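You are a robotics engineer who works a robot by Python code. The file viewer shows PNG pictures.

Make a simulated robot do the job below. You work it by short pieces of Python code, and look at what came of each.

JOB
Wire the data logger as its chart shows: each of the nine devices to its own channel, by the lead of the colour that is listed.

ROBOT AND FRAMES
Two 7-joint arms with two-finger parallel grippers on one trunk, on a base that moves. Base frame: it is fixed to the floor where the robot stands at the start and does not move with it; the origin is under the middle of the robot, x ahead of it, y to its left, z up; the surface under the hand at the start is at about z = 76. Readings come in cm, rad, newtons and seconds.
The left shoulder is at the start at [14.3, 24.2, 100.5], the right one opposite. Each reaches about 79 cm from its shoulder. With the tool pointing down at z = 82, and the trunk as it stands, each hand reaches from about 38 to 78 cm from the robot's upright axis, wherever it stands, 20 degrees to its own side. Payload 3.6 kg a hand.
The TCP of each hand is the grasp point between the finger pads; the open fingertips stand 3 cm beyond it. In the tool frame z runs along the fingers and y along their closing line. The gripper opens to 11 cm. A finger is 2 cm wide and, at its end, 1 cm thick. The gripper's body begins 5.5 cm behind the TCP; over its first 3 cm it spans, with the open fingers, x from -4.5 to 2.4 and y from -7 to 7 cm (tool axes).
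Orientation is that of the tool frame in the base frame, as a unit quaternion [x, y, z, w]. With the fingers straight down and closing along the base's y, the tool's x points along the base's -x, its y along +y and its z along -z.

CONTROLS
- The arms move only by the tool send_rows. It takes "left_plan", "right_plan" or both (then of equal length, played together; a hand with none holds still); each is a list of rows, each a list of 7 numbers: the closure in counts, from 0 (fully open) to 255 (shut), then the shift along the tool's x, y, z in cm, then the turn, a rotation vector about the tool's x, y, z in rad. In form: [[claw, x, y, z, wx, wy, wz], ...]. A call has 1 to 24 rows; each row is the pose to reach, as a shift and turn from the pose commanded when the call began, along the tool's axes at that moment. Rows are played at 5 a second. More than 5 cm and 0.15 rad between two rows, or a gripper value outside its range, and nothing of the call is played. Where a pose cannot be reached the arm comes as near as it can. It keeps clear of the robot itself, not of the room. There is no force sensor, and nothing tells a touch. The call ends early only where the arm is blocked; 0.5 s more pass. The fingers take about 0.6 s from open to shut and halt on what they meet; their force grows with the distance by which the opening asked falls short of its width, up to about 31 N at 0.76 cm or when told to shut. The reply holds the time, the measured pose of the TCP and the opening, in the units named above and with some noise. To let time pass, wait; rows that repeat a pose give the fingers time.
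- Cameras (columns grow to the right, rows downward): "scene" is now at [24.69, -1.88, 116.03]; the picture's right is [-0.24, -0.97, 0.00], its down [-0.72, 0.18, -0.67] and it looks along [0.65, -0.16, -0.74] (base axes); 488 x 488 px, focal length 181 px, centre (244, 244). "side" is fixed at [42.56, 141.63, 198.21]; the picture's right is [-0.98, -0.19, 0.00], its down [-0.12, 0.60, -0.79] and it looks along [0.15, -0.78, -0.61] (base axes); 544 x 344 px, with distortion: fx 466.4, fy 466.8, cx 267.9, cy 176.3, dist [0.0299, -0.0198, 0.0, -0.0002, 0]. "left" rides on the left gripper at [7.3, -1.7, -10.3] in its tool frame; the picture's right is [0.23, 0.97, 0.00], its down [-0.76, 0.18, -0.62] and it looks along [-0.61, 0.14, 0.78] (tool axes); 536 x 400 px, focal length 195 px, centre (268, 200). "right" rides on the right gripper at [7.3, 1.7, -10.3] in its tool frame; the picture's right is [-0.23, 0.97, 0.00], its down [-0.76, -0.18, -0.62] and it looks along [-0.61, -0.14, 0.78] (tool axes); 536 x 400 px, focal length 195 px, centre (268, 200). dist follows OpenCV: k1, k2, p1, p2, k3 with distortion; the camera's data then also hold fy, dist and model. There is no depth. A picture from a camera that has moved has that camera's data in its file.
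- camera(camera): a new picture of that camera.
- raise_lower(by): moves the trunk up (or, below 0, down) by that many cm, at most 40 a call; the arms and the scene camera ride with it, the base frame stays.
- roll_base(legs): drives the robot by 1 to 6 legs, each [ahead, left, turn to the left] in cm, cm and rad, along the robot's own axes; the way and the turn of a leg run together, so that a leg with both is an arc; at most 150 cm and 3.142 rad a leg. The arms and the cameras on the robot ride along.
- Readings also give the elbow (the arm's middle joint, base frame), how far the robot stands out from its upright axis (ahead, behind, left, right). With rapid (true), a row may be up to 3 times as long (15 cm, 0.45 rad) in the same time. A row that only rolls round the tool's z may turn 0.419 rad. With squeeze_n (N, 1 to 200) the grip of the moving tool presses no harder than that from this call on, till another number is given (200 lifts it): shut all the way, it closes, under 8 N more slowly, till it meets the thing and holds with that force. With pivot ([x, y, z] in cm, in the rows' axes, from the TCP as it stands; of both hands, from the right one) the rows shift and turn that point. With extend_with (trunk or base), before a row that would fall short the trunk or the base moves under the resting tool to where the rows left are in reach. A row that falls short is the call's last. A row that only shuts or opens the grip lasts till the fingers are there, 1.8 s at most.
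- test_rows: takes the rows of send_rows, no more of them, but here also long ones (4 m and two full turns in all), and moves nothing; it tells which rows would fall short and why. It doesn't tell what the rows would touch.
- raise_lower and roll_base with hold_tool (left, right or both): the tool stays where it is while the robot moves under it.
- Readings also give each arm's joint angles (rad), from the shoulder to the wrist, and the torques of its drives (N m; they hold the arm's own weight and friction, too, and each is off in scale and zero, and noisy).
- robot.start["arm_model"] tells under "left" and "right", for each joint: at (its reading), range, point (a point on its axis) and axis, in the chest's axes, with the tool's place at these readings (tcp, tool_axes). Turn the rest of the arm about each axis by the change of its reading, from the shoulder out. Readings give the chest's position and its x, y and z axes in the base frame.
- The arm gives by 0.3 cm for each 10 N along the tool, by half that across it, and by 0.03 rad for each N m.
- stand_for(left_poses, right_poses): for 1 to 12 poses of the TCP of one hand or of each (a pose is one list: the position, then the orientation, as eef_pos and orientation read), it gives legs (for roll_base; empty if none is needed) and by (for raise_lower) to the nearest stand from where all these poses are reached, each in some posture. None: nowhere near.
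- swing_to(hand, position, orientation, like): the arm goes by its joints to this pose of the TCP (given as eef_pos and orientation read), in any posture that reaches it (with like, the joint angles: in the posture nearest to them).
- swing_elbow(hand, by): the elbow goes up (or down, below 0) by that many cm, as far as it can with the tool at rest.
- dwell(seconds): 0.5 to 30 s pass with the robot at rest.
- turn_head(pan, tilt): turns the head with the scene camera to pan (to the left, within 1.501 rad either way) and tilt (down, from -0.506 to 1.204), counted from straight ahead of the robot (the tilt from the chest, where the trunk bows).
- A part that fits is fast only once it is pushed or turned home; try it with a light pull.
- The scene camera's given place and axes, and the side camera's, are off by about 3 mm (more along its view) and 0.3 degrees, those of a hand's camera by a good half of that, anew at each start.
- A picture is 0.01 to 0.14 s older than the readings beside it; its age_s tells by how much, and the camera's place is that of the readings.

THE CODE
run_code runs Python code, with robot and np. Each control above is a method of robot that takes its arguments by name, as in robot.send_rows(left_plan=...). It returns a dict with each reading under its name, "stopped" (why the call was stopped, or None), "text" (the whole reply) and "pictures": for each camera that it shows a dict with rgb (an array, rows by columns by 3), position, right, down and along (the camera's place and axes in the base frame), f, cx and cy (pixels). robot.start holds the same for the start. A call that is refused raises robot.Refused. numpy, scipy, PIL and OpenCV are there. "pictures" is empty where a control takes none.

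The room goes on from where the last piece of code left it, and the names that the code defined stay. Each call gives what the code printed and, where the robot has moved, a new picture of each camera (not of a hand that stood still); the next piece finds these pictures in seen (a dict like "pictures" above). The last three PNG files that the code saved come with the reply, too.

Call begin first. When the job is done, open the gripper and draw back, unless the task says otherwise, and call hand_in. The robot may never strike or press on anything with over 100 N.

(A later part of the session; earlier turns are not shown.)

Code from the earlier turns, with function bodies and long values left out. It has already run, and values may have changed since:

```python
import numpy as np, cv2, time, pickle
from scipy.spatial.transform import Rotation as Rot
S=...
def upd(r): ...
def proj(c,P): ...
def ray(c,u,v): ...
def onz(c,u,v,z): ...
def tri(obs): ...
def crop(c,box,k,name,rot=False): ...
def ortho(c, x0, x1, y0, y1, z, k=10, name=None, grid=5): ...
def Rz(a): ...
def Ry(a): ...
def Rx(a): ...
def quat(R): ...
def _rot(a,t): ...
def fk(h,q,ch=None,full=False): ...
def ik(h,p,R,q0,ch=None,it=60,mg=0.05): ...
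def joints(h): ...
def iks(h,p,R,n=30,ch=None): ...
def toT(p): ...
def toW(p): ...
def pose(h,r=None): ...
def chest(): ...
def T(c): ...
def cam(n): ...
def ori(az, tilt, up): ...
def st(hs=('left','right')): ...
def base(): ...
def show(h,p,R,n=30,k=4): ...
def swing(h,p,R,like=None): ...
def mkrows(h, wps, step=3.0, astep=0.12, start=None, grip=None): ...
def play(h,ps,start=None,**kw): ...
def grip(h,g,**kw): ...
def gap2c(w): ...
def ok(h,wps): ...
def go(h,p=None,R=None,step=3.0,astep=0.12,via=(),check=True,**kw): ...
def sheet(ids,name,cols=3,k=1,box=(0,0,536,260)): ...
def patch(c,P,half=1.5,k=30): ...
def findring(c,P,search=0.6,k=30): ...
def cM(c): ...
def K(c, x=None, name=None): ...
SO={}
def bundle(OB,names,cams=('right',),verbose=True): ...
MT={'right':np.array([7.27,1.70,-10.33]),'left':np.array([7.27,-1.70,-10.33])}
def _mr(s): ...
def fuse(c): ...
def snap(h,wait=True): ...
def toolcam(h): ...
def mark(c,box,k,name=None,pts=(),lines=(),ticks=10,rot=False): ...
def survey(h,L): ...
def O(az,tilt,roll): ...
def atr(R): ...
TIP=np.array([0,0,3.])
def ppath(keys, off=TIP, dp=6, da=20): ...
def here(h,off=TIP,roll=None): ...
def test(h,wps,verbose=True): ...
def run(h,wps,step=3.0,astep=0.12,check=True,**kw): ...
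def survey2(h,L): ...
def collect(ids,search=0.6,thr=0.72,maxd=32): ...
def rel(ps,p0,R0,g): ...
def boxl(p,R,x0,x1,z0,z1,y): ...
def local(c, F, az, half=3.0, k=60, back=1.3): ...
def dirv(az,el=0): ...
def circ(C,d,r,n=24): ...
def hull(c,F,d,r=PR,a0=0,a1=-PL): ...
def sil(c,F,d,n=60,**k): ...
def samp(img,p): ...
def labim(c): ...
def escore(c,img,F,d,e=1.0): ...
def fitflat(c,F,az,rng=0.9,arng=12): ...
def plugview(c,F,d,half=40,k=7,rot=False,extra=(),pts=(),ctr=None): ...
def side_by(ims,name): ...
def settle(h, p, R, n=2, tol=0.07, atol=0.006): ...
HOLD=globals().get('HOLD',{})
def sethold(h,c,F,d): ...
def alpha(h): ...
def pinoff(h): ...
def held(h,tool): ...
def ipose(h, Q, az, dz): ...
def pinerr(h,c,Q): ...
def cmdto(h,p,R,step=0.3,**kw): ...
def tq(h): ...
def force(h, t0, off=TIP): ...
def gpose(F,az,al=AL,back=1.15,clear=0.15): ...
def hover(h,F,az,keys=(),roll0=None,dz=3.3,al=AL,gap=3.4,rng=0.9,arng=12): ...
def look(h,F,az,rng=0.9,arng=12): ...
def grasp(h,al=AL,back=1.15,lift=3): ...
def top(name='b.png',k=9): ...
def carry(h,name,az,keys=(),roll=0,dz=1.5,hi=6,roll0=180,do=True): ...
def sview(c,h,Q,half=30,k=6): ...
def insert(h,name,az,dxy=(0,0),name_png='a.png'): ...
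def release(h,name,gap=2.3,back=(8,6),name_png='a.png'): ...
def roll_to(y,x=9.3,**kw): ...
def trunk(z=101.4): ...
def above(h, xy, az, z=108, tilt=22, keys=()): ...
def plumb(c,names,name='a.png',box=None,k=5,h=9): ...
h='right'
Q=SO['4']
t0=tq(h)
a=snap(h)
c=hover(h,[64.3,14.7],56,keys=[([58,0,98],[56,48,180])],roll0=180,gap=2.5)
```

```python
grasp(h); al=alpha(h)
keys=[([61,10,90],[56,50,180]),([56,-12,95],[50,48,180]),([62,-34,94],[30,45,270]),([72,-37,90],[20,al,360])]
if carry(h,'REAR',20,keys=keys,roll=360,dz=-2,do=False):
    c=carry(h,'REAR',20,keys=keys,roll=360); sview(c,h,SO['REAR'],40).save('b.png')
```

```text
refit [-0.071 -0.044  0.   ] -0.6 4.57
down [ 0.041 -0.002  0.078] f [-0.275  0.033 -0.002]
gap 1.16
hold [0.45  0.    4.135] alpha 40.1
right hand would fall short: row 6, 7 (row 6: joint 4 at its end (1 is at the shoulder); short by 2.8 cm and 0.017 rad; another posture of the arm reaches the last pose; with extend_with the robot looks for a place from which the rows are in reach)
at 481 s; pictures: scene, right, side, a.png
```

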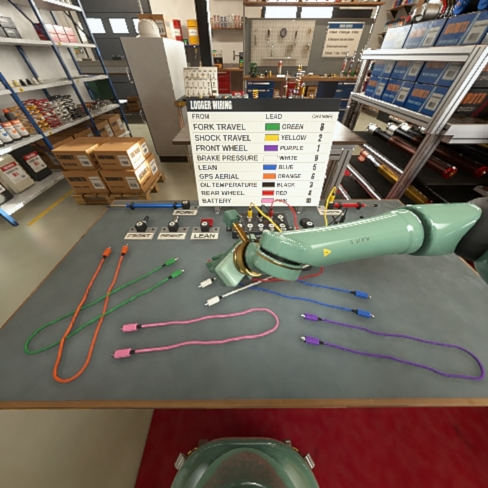

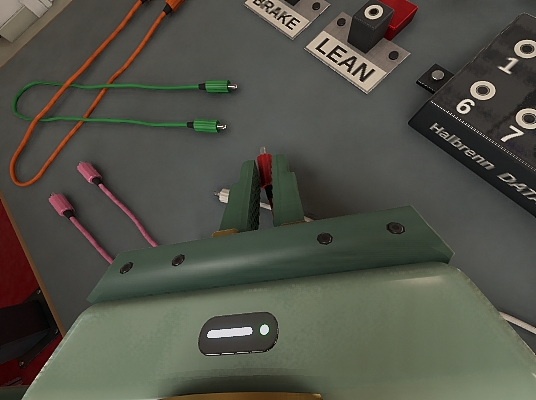

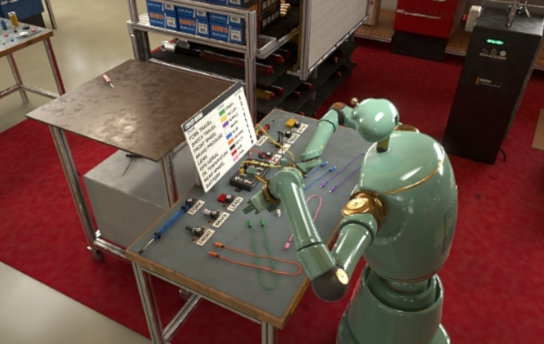

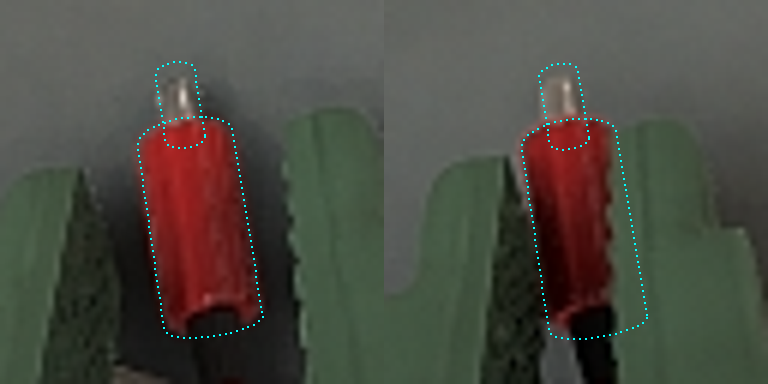

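```python
off=pinoff(h)
run(h,ppath([here(h,off,180),([61,10,90],[65,50,180]),([55,4,101],[88,50,180])],off),step=2); cr=snap(h)
cs=snap('scene'); F,d=held(h,cr['tool']); print(F,d)
side_by([plugview(cs,F,d,half=30,k=9),plugview(cr,F,d,half=32,k=8)],'a.png')
```

```text
[ 55.165   2.865 100.83 ] [0.031 0.999 0.005]
at 486 s; pictures: scene, right, side, a.png
```

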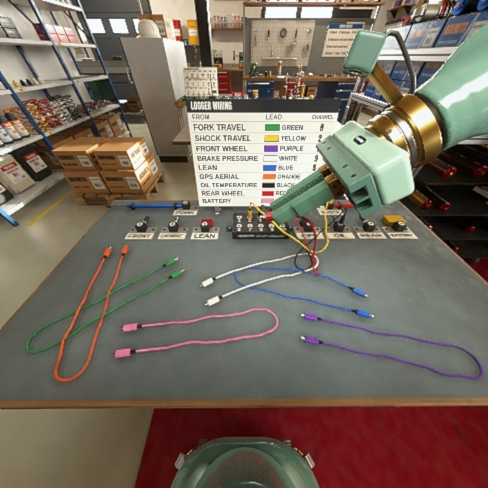

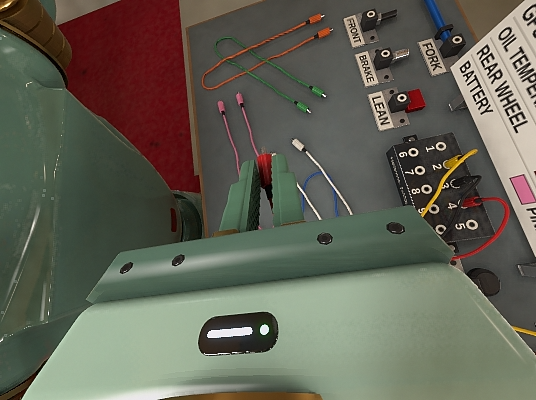

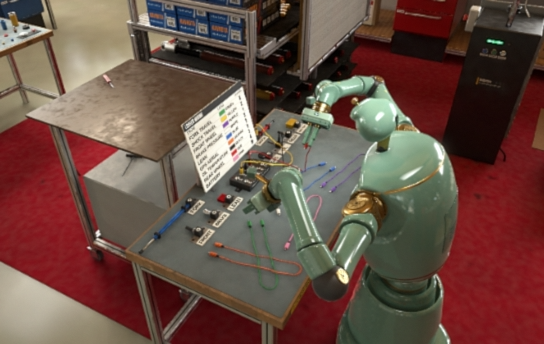

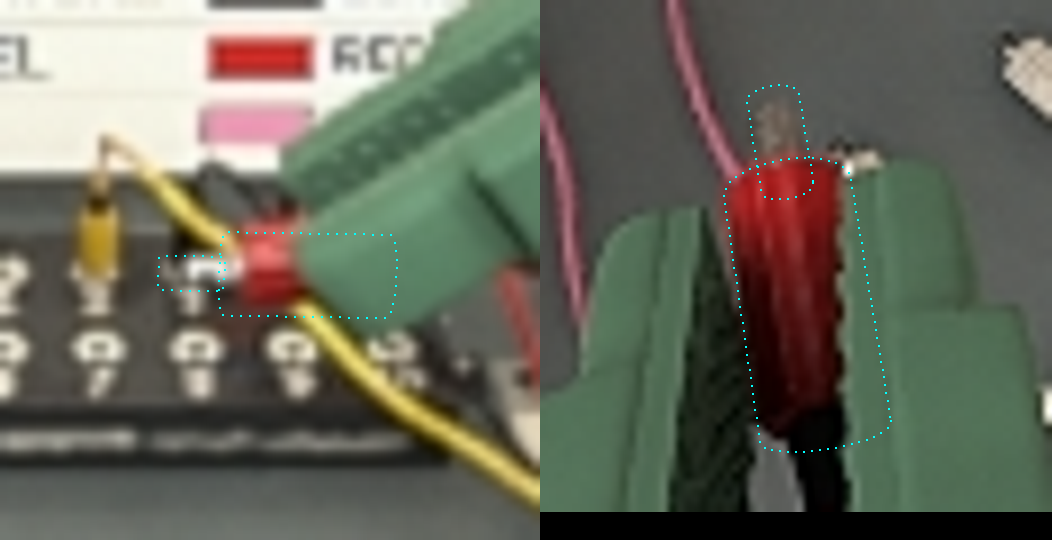

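```python
run(h,ppath([here(h,off,180),([62,-2,101],[60,50,180]),([69,-9,100],[25,50,180])],off),step=2); cr=snap(h); st([h])
F,d=held(h,cr['tool'])
S['grip']['left']=gap2c(7)
cp=F+22*dirv(105)+[0,0,3]
run('left',ppath([here('left',MT['left'],180),([56,28,108],[-50,70,180]),(cp,[-78,95,180])],MT['left'])); cl=snap('left'); st(['left'])
plugview(cl,*held(h,cl['tools'][h]),half=45,k=10).save('a.png')
```

```text
right p [ 64.79 -10.99 102.43] z [ 0.7    0.324 -0.637] x [0.578 0.267 0.771] gap 1.15 elb [ 39. -43. 111.] q [ 2.52  1.   -1.74  2.26 -2.14  1.23  0.62]
left hand would fall short: row 3, 4 (row 3: joint 4 at its end (1 is at the shoulder); short by 1.1 cm and 0.035 rad; another posture of the arm reaches the last pose; with extend_with the robot looks for a place from which the rows are in reach)
Traceback (most recent call last):
  File "code55", line 6, in <module>
    run('left',ppath([here('left',MT['left'],180),([56,28,108],[-50,70,180]),(cp,[-78,95,180])],MT['left'])); cl=snap('left'); st(['left'])
    ~~~^^^^^^^^^^^^^^^^^^^^^^^^^^^^^^^^^^^^^^^^^^^^^^^^^^^^^^^^^^^^^^^^^^^^^^^^^^^^^^^^^^^^^^^^^^^^^^^^^^^^^
RuntimeError: not in reach
at 489 s; pictures: scene, right, side
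```

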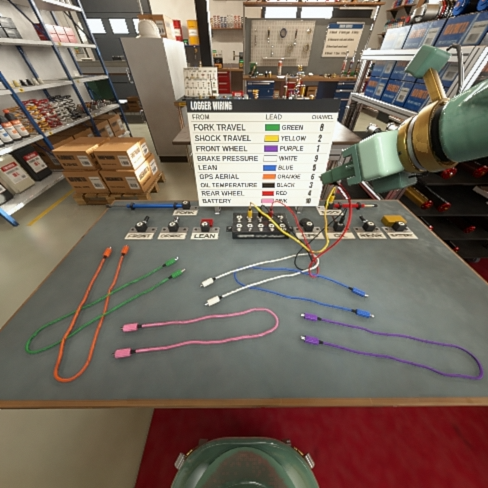

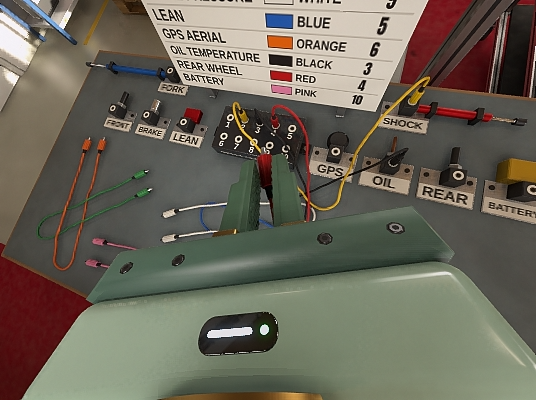

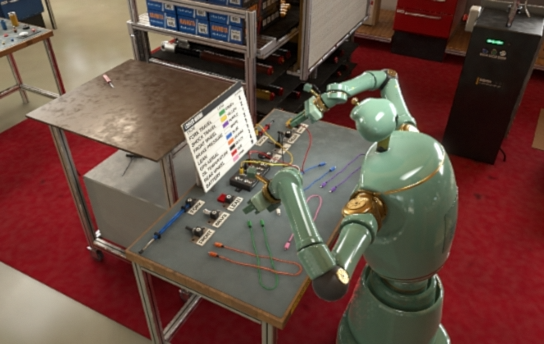

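```python
run('left',ppath([here('left',MT['left'],180),([63,28,112],[-55,65,180]),(cp,[-78,95,180])],MT['left'])); cl=snap('left'); st(['left'])
plugview(cl,*held(h,cl['tools'][h]),half=45,k=10).save('a.png')
```

```text
STOPPED: stopped in row 19 (left hand): the arm was blocked; the commanded pose is now the measured one
time: 493.6
left_eef_pos: [64.23, -4.99, 97.52]
left_orientation: [0.475, -0.5, 0.505, 0.519]
left_finger_gap: 6.97
left_joint angles: [1.138, 0.475, -0.778, 2.053, -1.916, 0.632, -0.464]
left_joint torques: [9.12, -8.22, 5.14, 3.6, 0.07, -0.73, 0.12]
left_elbow: [59.07, 38.34, 81.94]
right_eef_pos: [62.07, -17.88, 102.99]
right_orientation: [0.902, 0.068, 0.425, -0.033]
right_finger_gap: 1.15
right_joint angles: [2.525, 1.002, -1.733, 2.251, -2.128, 1.239, 0.614]
right_joint torques: [10.93, -4.05, 6.39, -3.26, -0.21, -0.73, 0.01]
right_elbow: [28.82, -41.5, 111.57]
left joints allow a turn about the tool's z of: [4.014, -4.189]
trunk travel left (down, up): [-12.8, 63.5]
robot x, y, heading: [14.33, 14.01, -0.291]
stands out: [58.6, 30.7, 43.9, 55.5]
chest position: [25.78, 10.31, 101.74]
chest axes: [[0.8998, -0.272, -0.341], [0.2897, 0.9571, 0.001], [0.3262, -0.0997, 0.94]]
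head pan, tilt: [0.002, 0.801]
stopped in row 19 (left hand): the arm was blocked; the commanded pose is now the measured one
Traceback (most recent call last):
  File "code56", line 2, in <module>
    run('left',ppath([here('left',MT['left'],180),([63,28,112],[-55,65,180]),(cp,[-78,95,180])],MT['left'])); cl=snap('left'); st(['left'])
    ~~~^^^^^^^^^^^^^^^^^^^^^^^^^^^^^^^^^^^^^^^^^^^^^^^^^^^^^^^^^^^^^^^^^^^^^^^^^^^^^^^^^^^^^^^^^^^^^^^^^^^^^
RuntimeError: short: 1.56 cm 0.053 rad
at 494 s; pictures: scene, right, left, side
```

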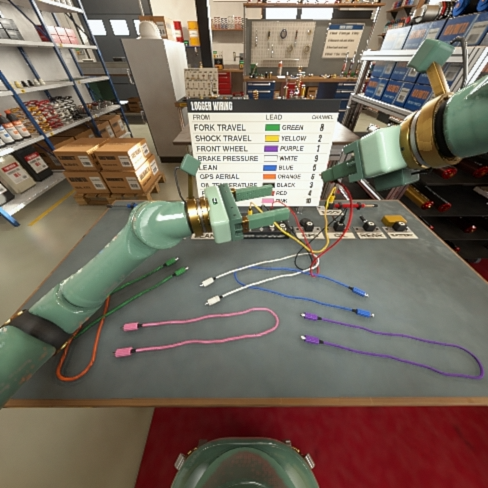

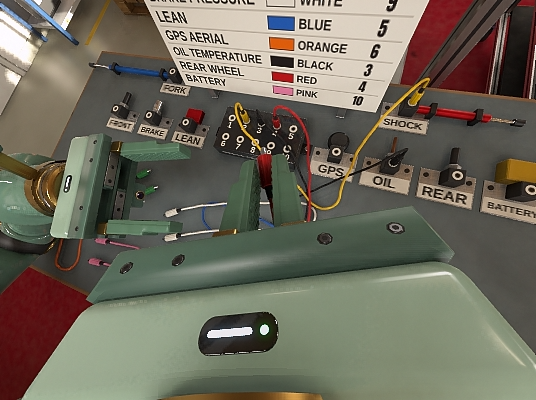

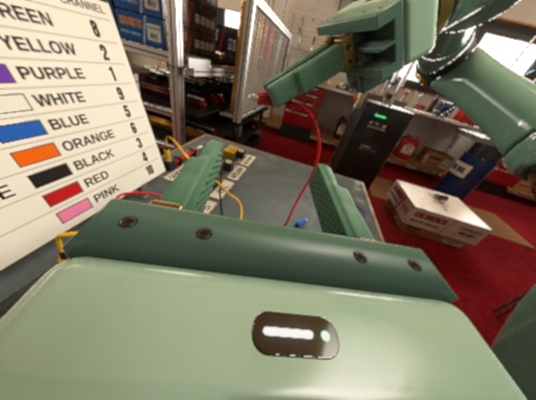

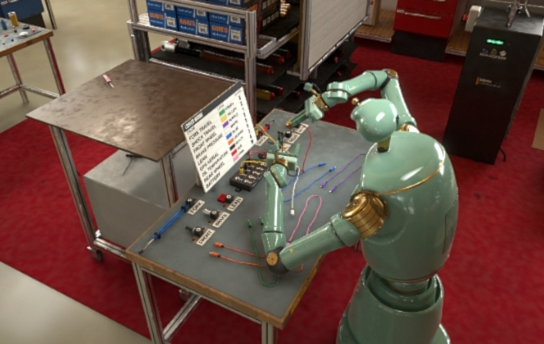

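```python
r=upd(robot.swing_elbow(hand='left',by=12)); st(['left']); print(r['left_joint torques'])
cl=snap('left')
plugview(cl,*held(h,cl['tools'][h]),half=45,k=10).save('a.png')
```

```text
left p [63.38  2.18 97.46] z [ 0.243 -0.969  0.053] x [-0.023  0.049  0.999] gap 6.97 elb [49. 47. 93.] q [ 1.6   0.7  -1.35  2.05 -1.83  0.08 -0.  ]
[12.55, -0.11, 6.3, 1.09, 0.04, -0.82, 0.07]
at 496 s; pictures: scene, side, a.png
```

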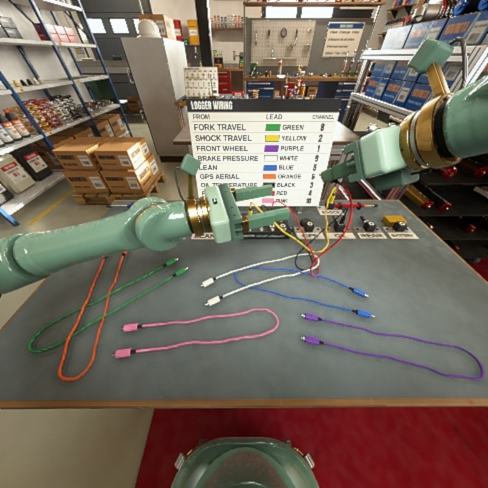

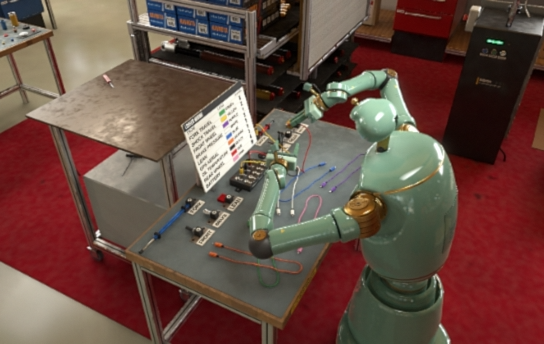

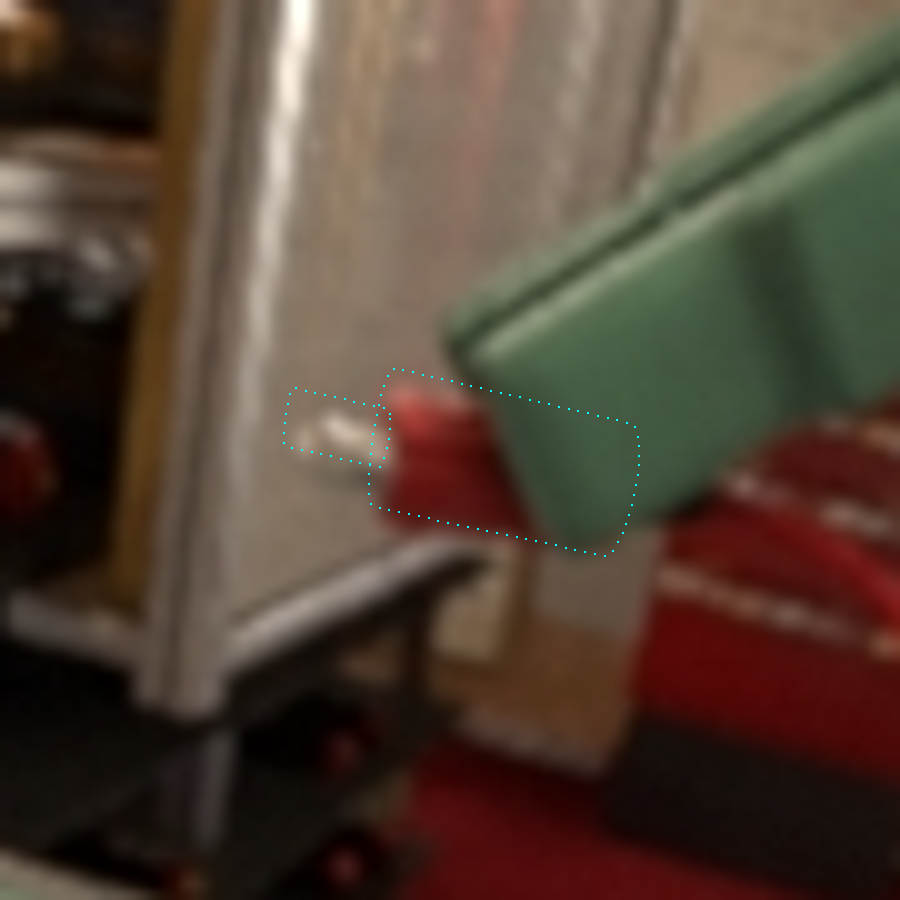

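```python
lib18 = r'''
def elb(h): return toT(S['last'][h+'_elbow'])
def play(h,ps,start=None,**kw):
    p0,R0=start or pose(h); i=0; r=None
    while i<len(ps):
        e0=elb(h); n=10 if e0[2]>104 else 5 if e0[2]>96 else 2
        j=min(len(ps),i+n)
        r=upd(robot.send_rows(**{h+'_plan':rel(ps[i:j],p0,R0,S['grip'][h])},**kw))
        p0,R0=ps[j-1]; i=j; S['cmd'][h]=(p0,R0)
        p,R=pose(h); e=np.linalg.norm(p-p0); a=np.linalg.norm(Rot.from_matrix(R.T@R0).as_rotvec())
        if r.get('stopped') or e>1.5 or a>0.06:
            print([l for l in r['text'].split('\n') if 'reach' in l or 'stop' in l]); st([h]); raise RuntimeError('short: %.2f cm %.3f rad'%(e,a))
        e1=elb(h)
        if e1[2]<89.5 and e1[2]<e0[2]-0.1: st([h]); raise RuntimeError('elbow low')
    return r
def retilt(h,da,shift=0):
    F,d=HOLD[h]; C=F-1.9*d; a=np.radians(alpha(h)+da); d=np.array([np.sin(a),0,np.cos(a)]); HOLD[h]=(C+(1.9+shift)*d,d)
PARKQ=[2.2,1.1,-1.6,2.1,-1.95,1.4,0.15]
def parkpose(h):
    (bx,by),hd=base(); s=1 if h=='left' else -1
    return np.array([bx+50,by+s*30,101.]),[-s*25,42,180]
'''
open('lib18.py','w').write(lib18); exec(lib18)
retilt(h,-3.5,-0.05)
p,R=pose('left'); go('left',p-6*R[:,2]+[0,0,6],R,step=1.5); st(['left'])
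tp,a=parkpose('left'); R=O(*a); p=tp-R@TIP; q,e=ik('left',p,R,PARKQ); print(q,e)
q0=joints('left')
for t in np.linspace(0,1,6): o=fk('left',q0+(q-q0)*t,full=True); print(o[0].round(0),o[2][3].round(0))
```

```text
left p [ 61.87   7.98 103.33] z [ 0.241 -0.969  0.047] x [-0.021  0.043  0.999] gap 6.97 elb [ 46.  53. 105.] q [ 2.15  0.9  -1.8   2.16 -1.85 -0.21  0.46]
[ 2.459  1.494 -1.467  2.277 -1.886  1.612 -0.047] 0.006890770093141304
[ 62.   8. 103.] [ 46.  53. 105.]
[ 65.  13. 103.] [ 43.  55. 106.]
[ 66.  19. 103.] [ 39.  57. 106.]
[ 66.  26. 104.] [ 36.  59. 106.]
[ 63.  32. 104.] [ 32.  60. 105.]
[ 58.  37. 103.] [ 29.  61. 104.]
at 498 s; pictures: scene, left, side
```

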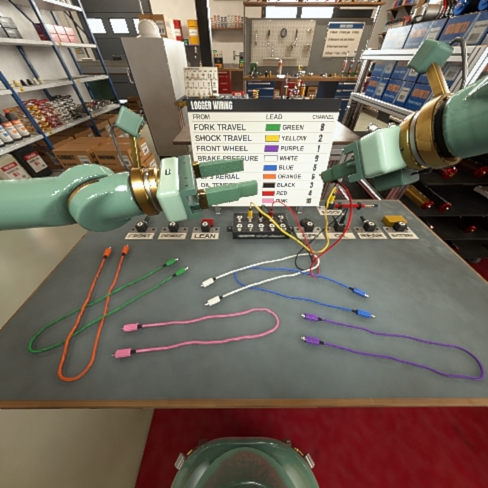

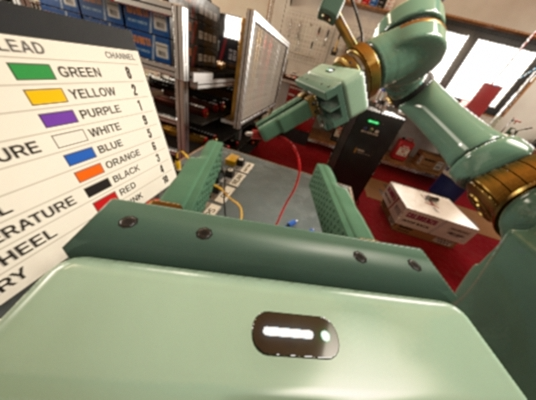

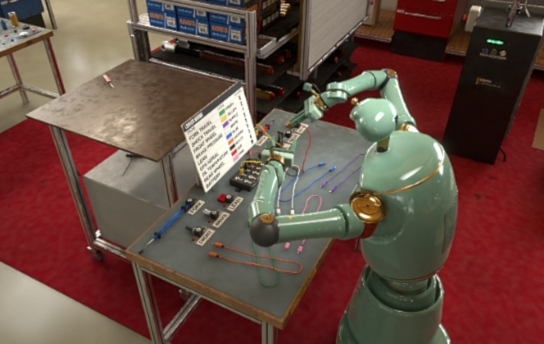

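```python
swing('left',p,R,q); st(['left']); al=alpha(h)
keys=[([67,-24,97],[35,48,180]),([67,-36,94],[30,45,270]),([73,-37,90],[20,al,360])]
if carry(h,'REAR',20,keys=keys,roll=360,dz=-2,do=False):
    c=carry(h,'REAR',20,keys=keys,roll=360); sview(c,h,SO['REAR'],40).save('b.png')
```

```text
left p [ 58.02  37.37 103.23] z [ 0.603 -0.285 -0.745] x [ 0.674 -0.316  0.667] gap 6.97 elb [ 29.  61. 104.] q [ 2.49  1.5  -1.51  2.28 -1.88  1.6  -0.05]
right p [ 77.67 -36.47  84.89] z [ 0.561  0.204 -0.803] x [-0.754 -0.276 -0.596] gap 1.15 elb [ 39. -46. 101.] q [ 1.96  1.15 -1.68  1.44 -1.76  1.02  2.78]
pin [0.039 0.035 1.606]
at 519 s; pictures: scene, right, left, side, b.png
```

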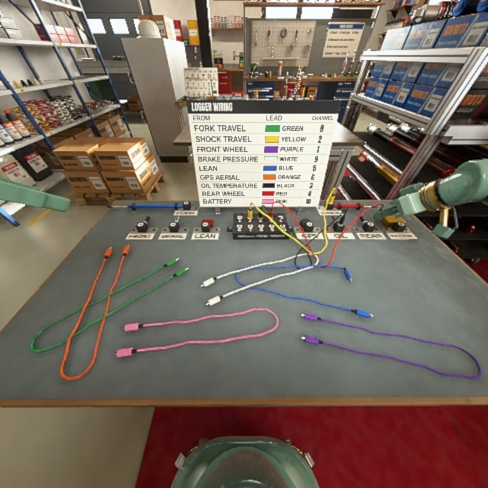

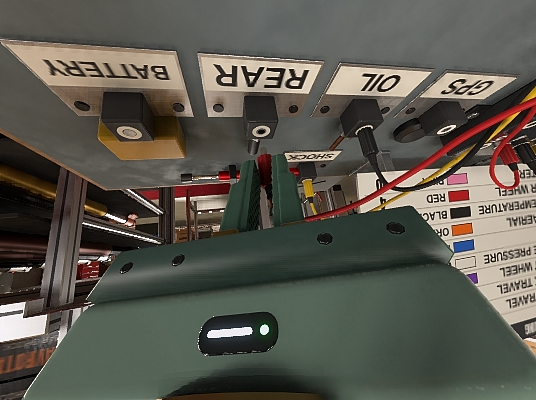

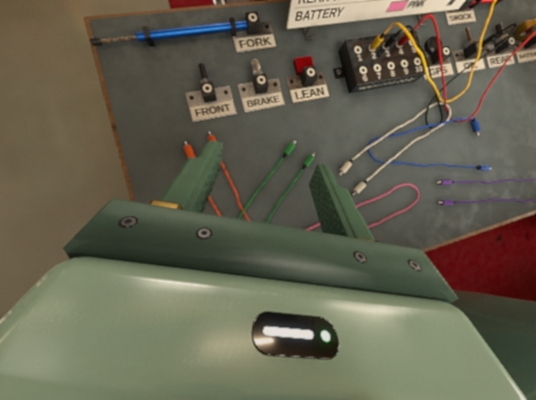

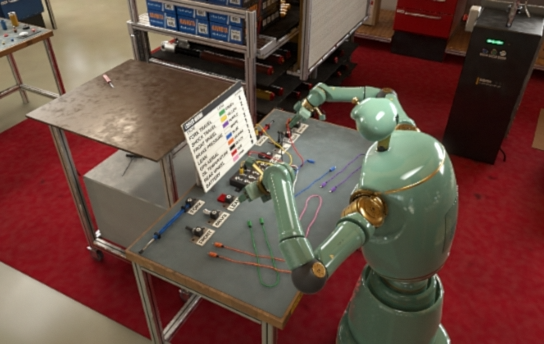

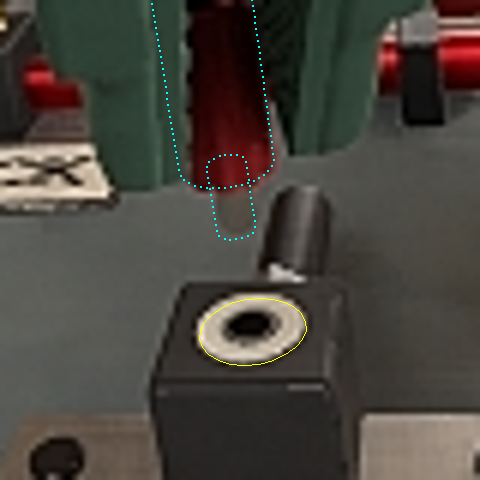

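```python
if insert(h,'REAR',20):
    release(h,'REAR',gap=2.6,back=(5,8))
    run(h,ppath([here(h,roll=360),([68,-40,98],[25,40,360]),([66,-34,98],[45,42,180])])); grip(h,0)
    ca=above(h,[68,-16],70,z=108,tilt=25); st([h])
    ortho(ca,48,88,-36,14,76.5,k=22,name='b.png',grid=2)
```

```text
above [ 0.004 -0.002  0.537] ring (array([-0.002, -0.018,  0.   ]), 0.93)
   0.0 [ 0.022 -0.032  0.064] [0.4 0.5 0. ]
   -0.4 [ 0.081  0.062 -0.234] [1.2 2.1 3.6]
   -0.8 [-0.052  0.058 -0.334] [1.8 0.8 6.2]
   -1.2 [ 0.031  0.076 -0.558] [ 1.   0.5 10.8]
   -1.6 [ 0.049  0.005 -0.942] [ 0.4  1.8 10.9]
   -1.9 [ 0.079  0.024 -0.97 ] [-0.9  1.8 15.6]
pull [ 0.063 -0.023 -1.001] [ 1.7  2.6 -3.1]
push [ 0.024  0.054 -0.984] [-2.1  2.4 12.3]
seated
right p [ 65.53 -17.37  95.53] z [ 0.144  0.397 -0.906] x [0.31  0.852 0.422] gap 11.01 elb [ 41. -43. 106.] q [ 2.2   1.02 -1.57  1.82 -1.68  1.63 -0.9 ]
at 554 s; pictures: scene, right, side, a.png, b.png
```

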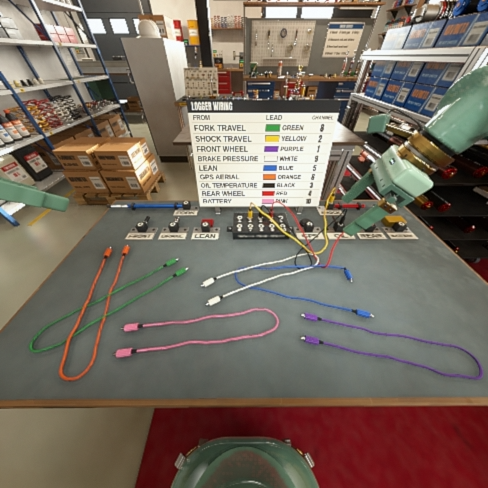

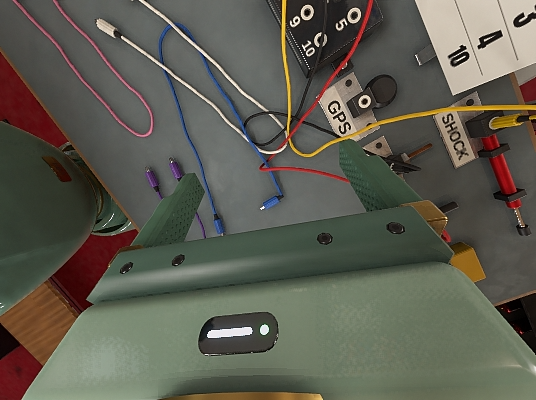

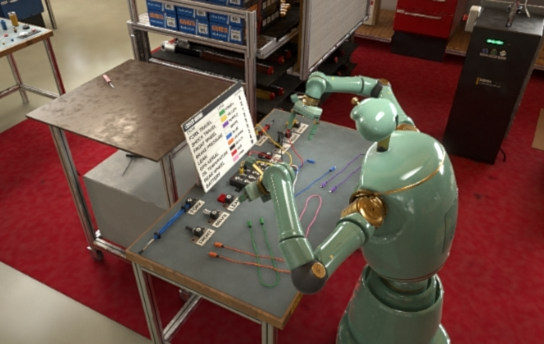

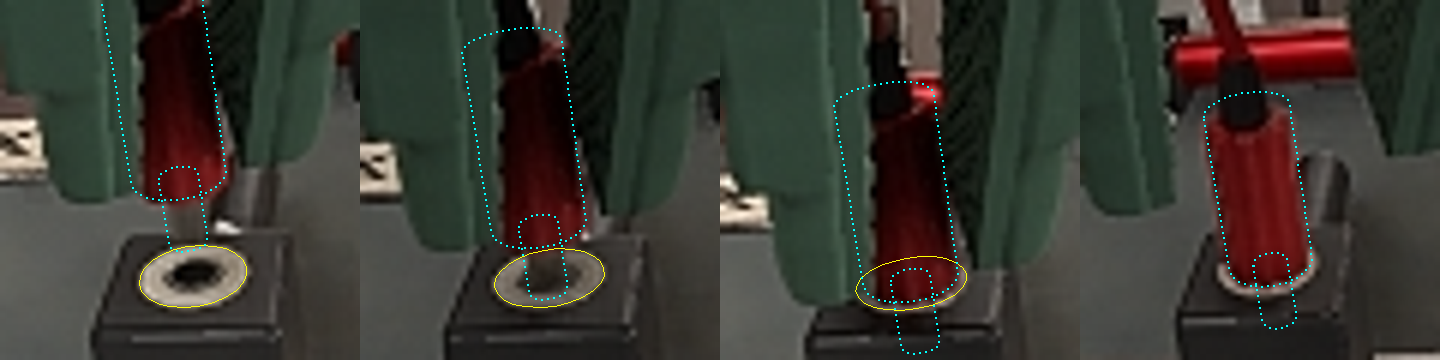

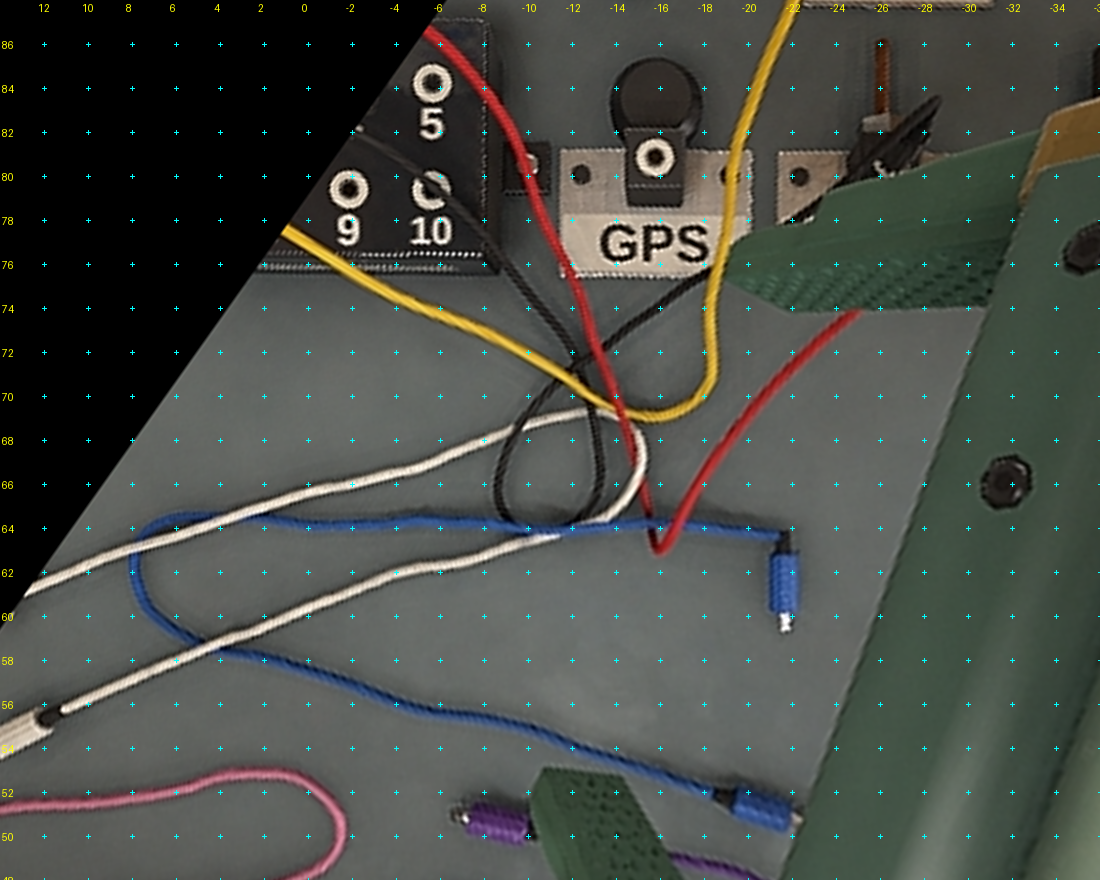

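```python
run(h,ppath([here(h,roll=180),([62,-14,98],[70,42,180])]))
roll_to(20); top()
c=hover(h,[58.6,16],120,keys=[([58,12,94],[100,48,180])],roll0=180,gap=2.8)
```

```text
base (array([ 9.156, 19.35 ]), np.float64(-0.4730718383069572))
plug [58.966 16.268 76.65 ] az 121.4 score 5.40
right p [60.33 13.08 82.56] z [-0.384  0.666 -0.64 ] x [-0.325  0.552  0.768] gap 2.86 elb [ 49. -22.  96.] q [ 1.72  0.65 -1.5   1.63 -1.31  1.43 -1.72]
at 561 s; pictures: scene, right, left, side, b.png, a.png
```

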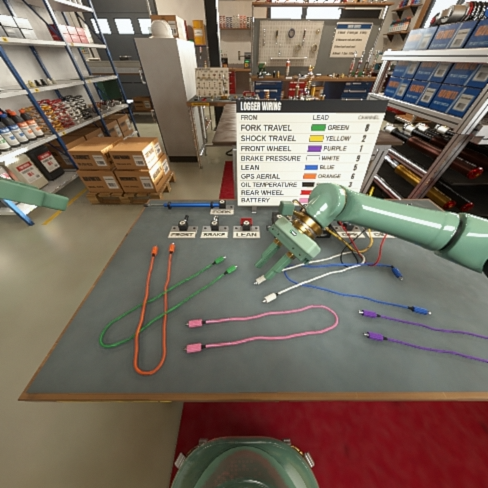

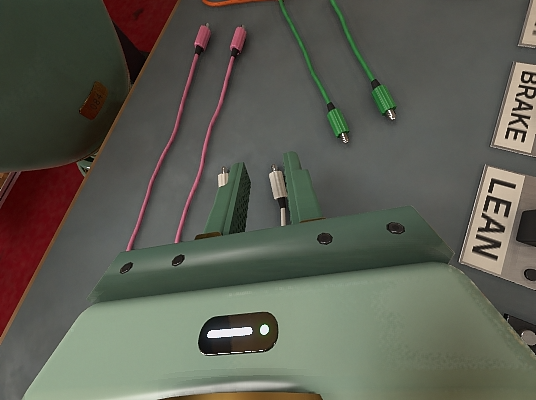

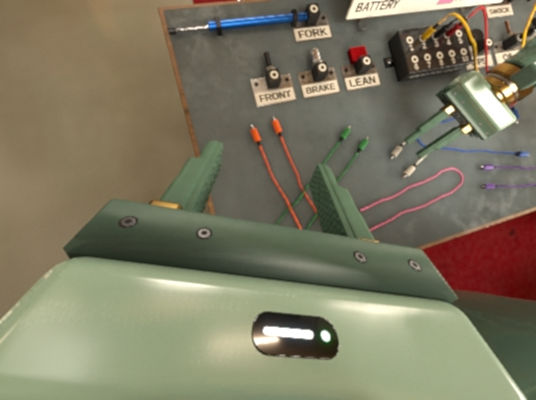

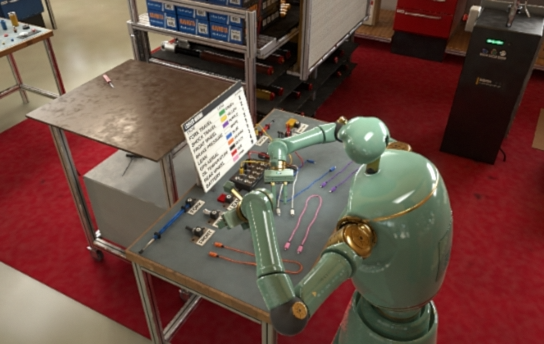

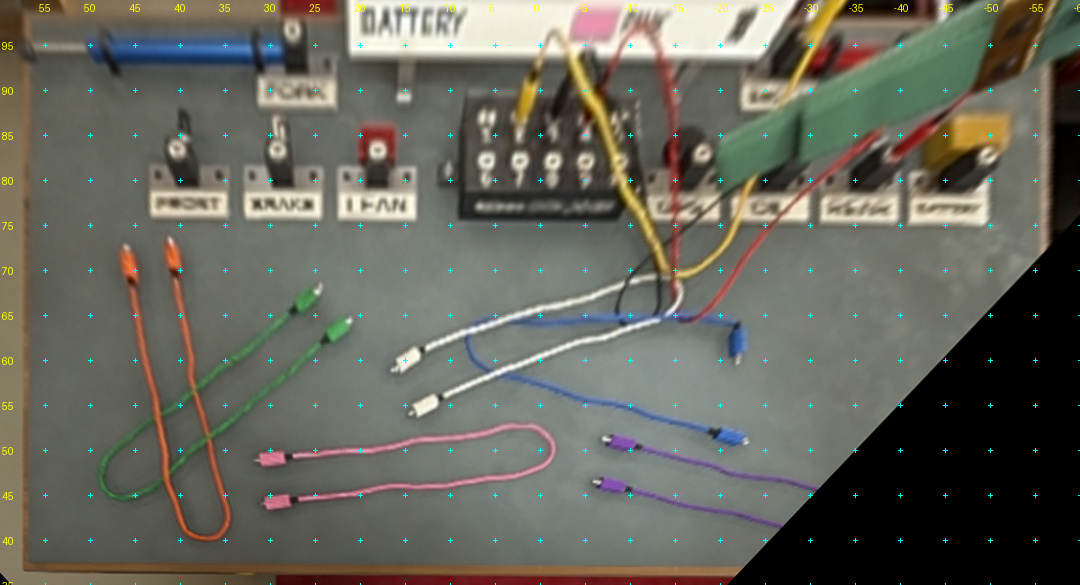

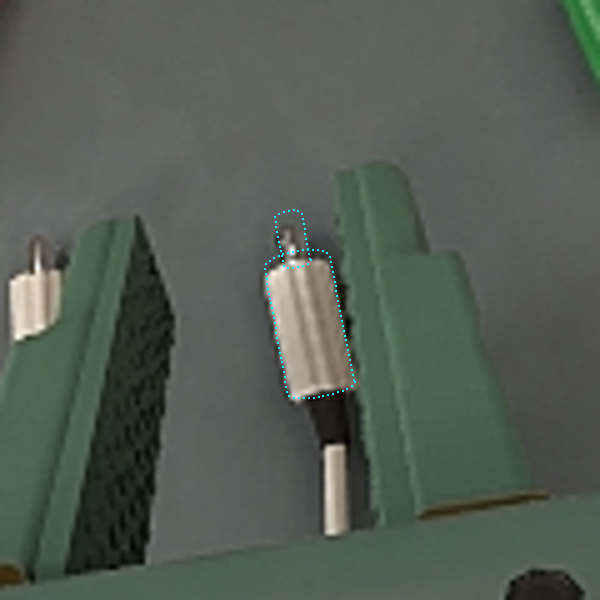

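```python
grasp(h)
off=pinoff(h); run(h,ppath([here(h,off,180),([57,20,82],[100,50,180])],off),step=1.5); upd(robot.dwell(seconds=1)); t0=tq(h); st([h])
upd(robot.turn_head(pan=-0.4,tilt=0.9))
ims=[]
for y in(27,35):
    roll_to(y); f=force(h,t0); print(y,f.round(1))
    if np.linalg.norm(f)>4: break
    ims.append(mark(T(cam('side')),(240,140,340,230),5.5,ticks=0))
side_by(ims,'b.png')
```

```text
refit [ 0.106 -0.135  0.   ] 1.5 5.30
down [-0.063  0.109 -0.056] f [ 0.044  0.968 -0.418]
gap 1.16
hold [0.509 0.    3.932] alpha 39.8
right p [57.8  15.68 84.09] z [-0.14   0.756 -0.639] x [-0.11   0.629  0.769] gap 1.16 elb [ 47. -24.  96.] q [ 1.72  0.76 -1.49  1.96 -1.42  1.01 -1.05]
base (array([ 9.528, 26.997]), np.float64(-0.5303676178200369))
27 [ 0.1 -0.2 -0.8]
base (array([ 8.908, 35.366]), np.float64(-0.8168465153854498))
35 [ 0.1  0.9 -0.6]
at 576 s; pictures: scene, right, left, side, a.png, b.png
```

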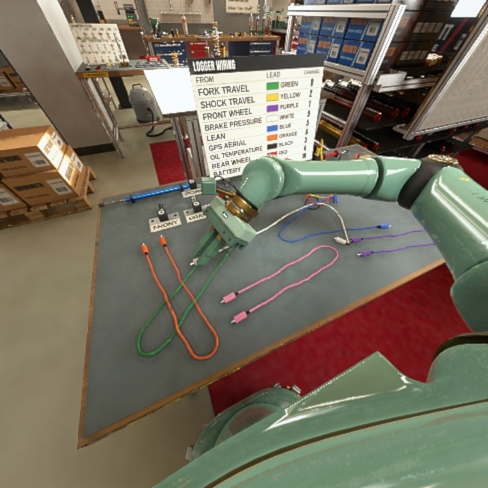

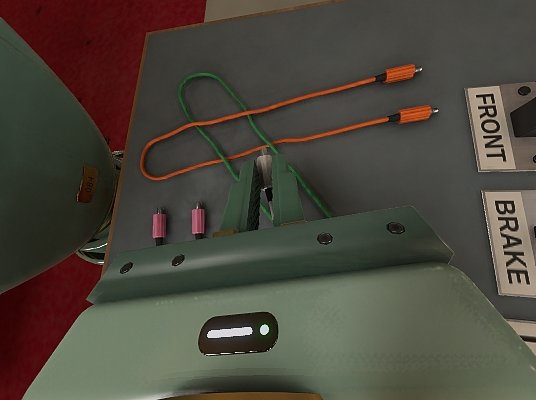

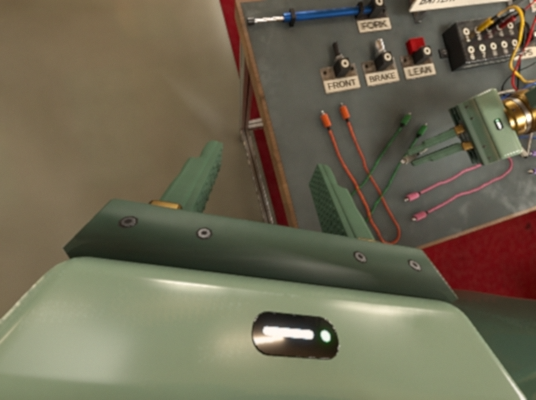

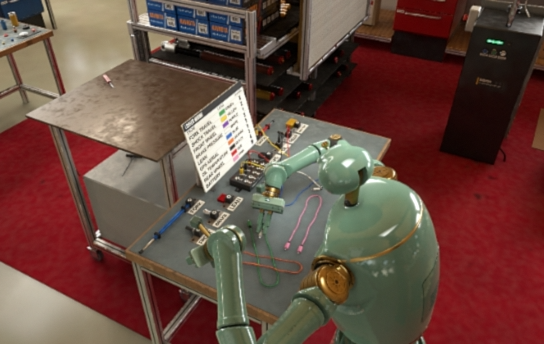

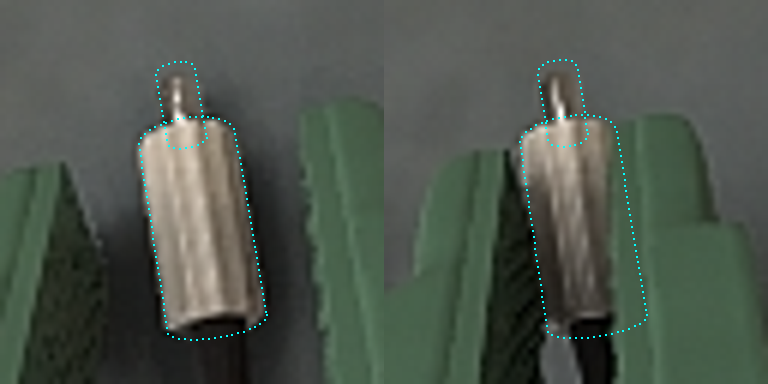

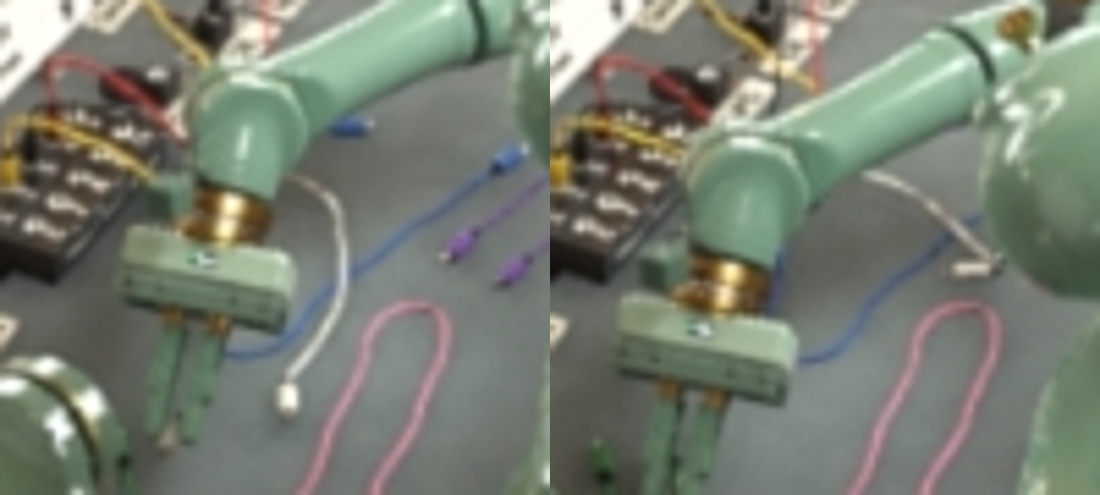

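```python
upd(robot.turn_head(pan=-0.8,tilt=0.8))
ims=[]
for y in(42,48,54):
    roll_to(y); f=force(h,t0); print(y,f.round(1))
    c=T(cam('scene')); u,v=proj(c,[63,-4,77])[0]; ims.append(mark(c,(int(u-60),int(v-45),int(u+60),int(v+45)),4.5,ticks=0))
    if np.linalg.norm(f)>4: break
side_by(ims,'b.png')
```

```text
base (array([ 9.431, 41.881]), np.float64(-0.5303676178200369))
42 [ 0.1 -0.1 -0.1]
base (array([ 9.272, 48.093]), np.float64(-0.6449591768462035))
48 [ 0.   0.  -0.2]
base (array([ 9.532, 54.688]), np.float64(-0.5303676178200369))
54 [-0.2  0.2  0.3]
at 582 s; pictures: scene, right, left, side, b.png
```

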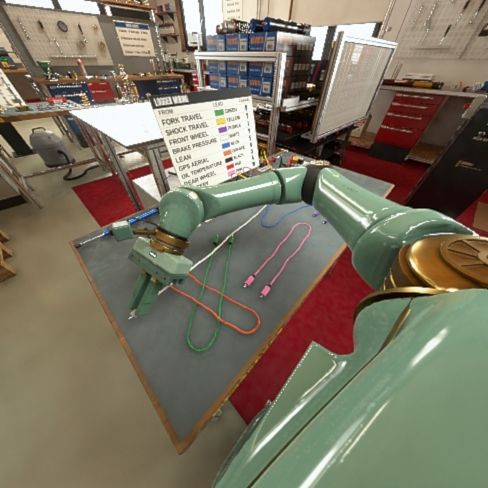

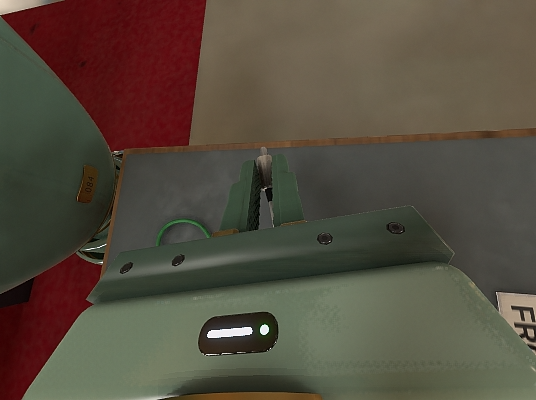

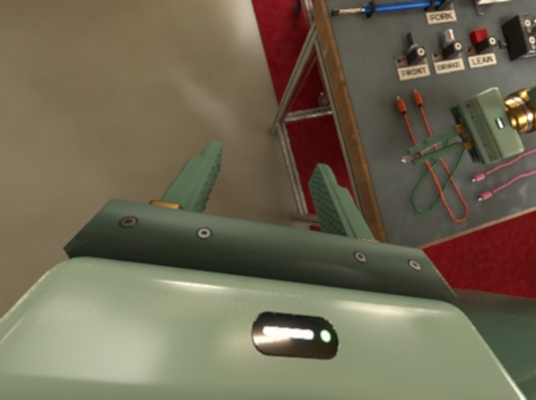

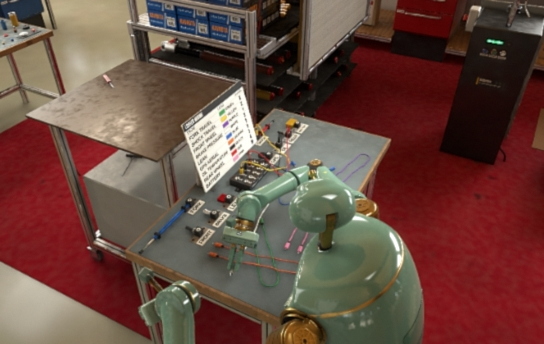

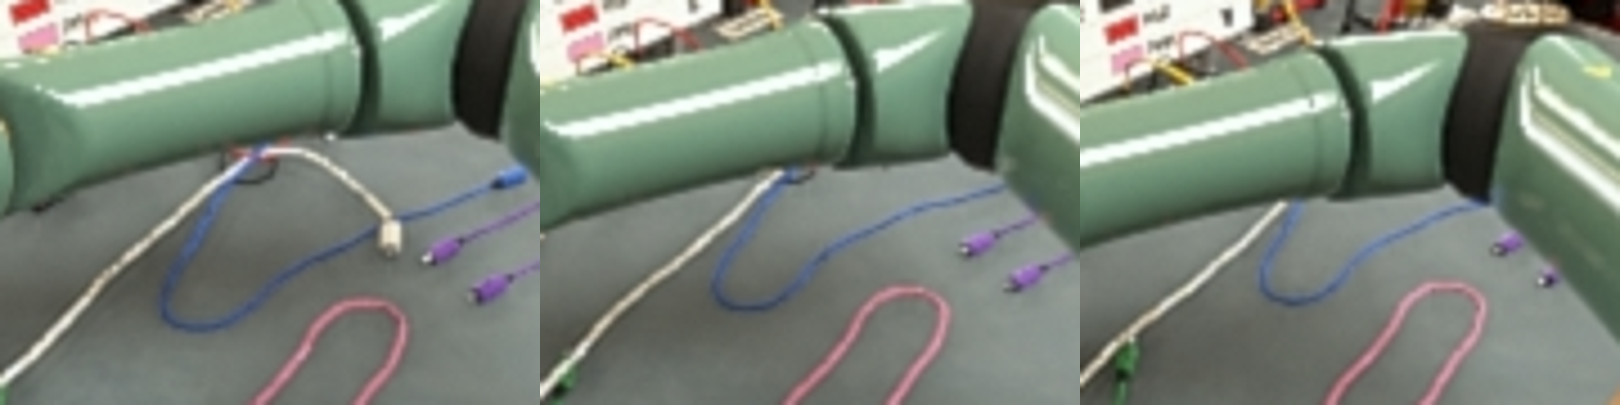

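```python
run(h,ppath([here(h,off,180),([58,54,94],[95,45,180])],off),step=1.5); upd(robot.swing_elbow(hand=h,by=6)); upd(robot.dwell(seconds=1)); t0=tq(h); st([h])
ims=[]
def peek(P=(66,-8,77),k=5):
    c=T(cam('scene')); u,v=proj(c,P)[0]; return mark(c,(int(u-50),int(v-45),int(u+50),int(v+45)),k,ticks=0)
ims.append(peek())
for y in(59,64):
    roll_to(y); f=force(h,t0); print(y,f.round(1)); ims.append(peek())
    if np.linalg.norm(f)>3: break
side_by(ims,'b.png'); mark(T(cam('side')),(220,130,340,220),8,'c.png',ticks=0)
```

```text
right p [58.36 49.86 96.61] z [-0.064  0.706 -0.706] x [-0.063  0.703  0.708] gap 1.16 elb [ 45.  10. 109.] q [ 2.31  0.79 -1.75  2.02 -1.1   1.   -0.92]
base (array([ 9.467, 58.532]), np.float64(-0.5303676178200369))
59 [-0.4  0.4  1.4]
base (array([ 8.64, 63.78]), np.float64(-0.5876633973331202))
64 [-0.2 -0.   0.4]
at 590 s; pictures: scene, right, left, side, b.png, c.png
```

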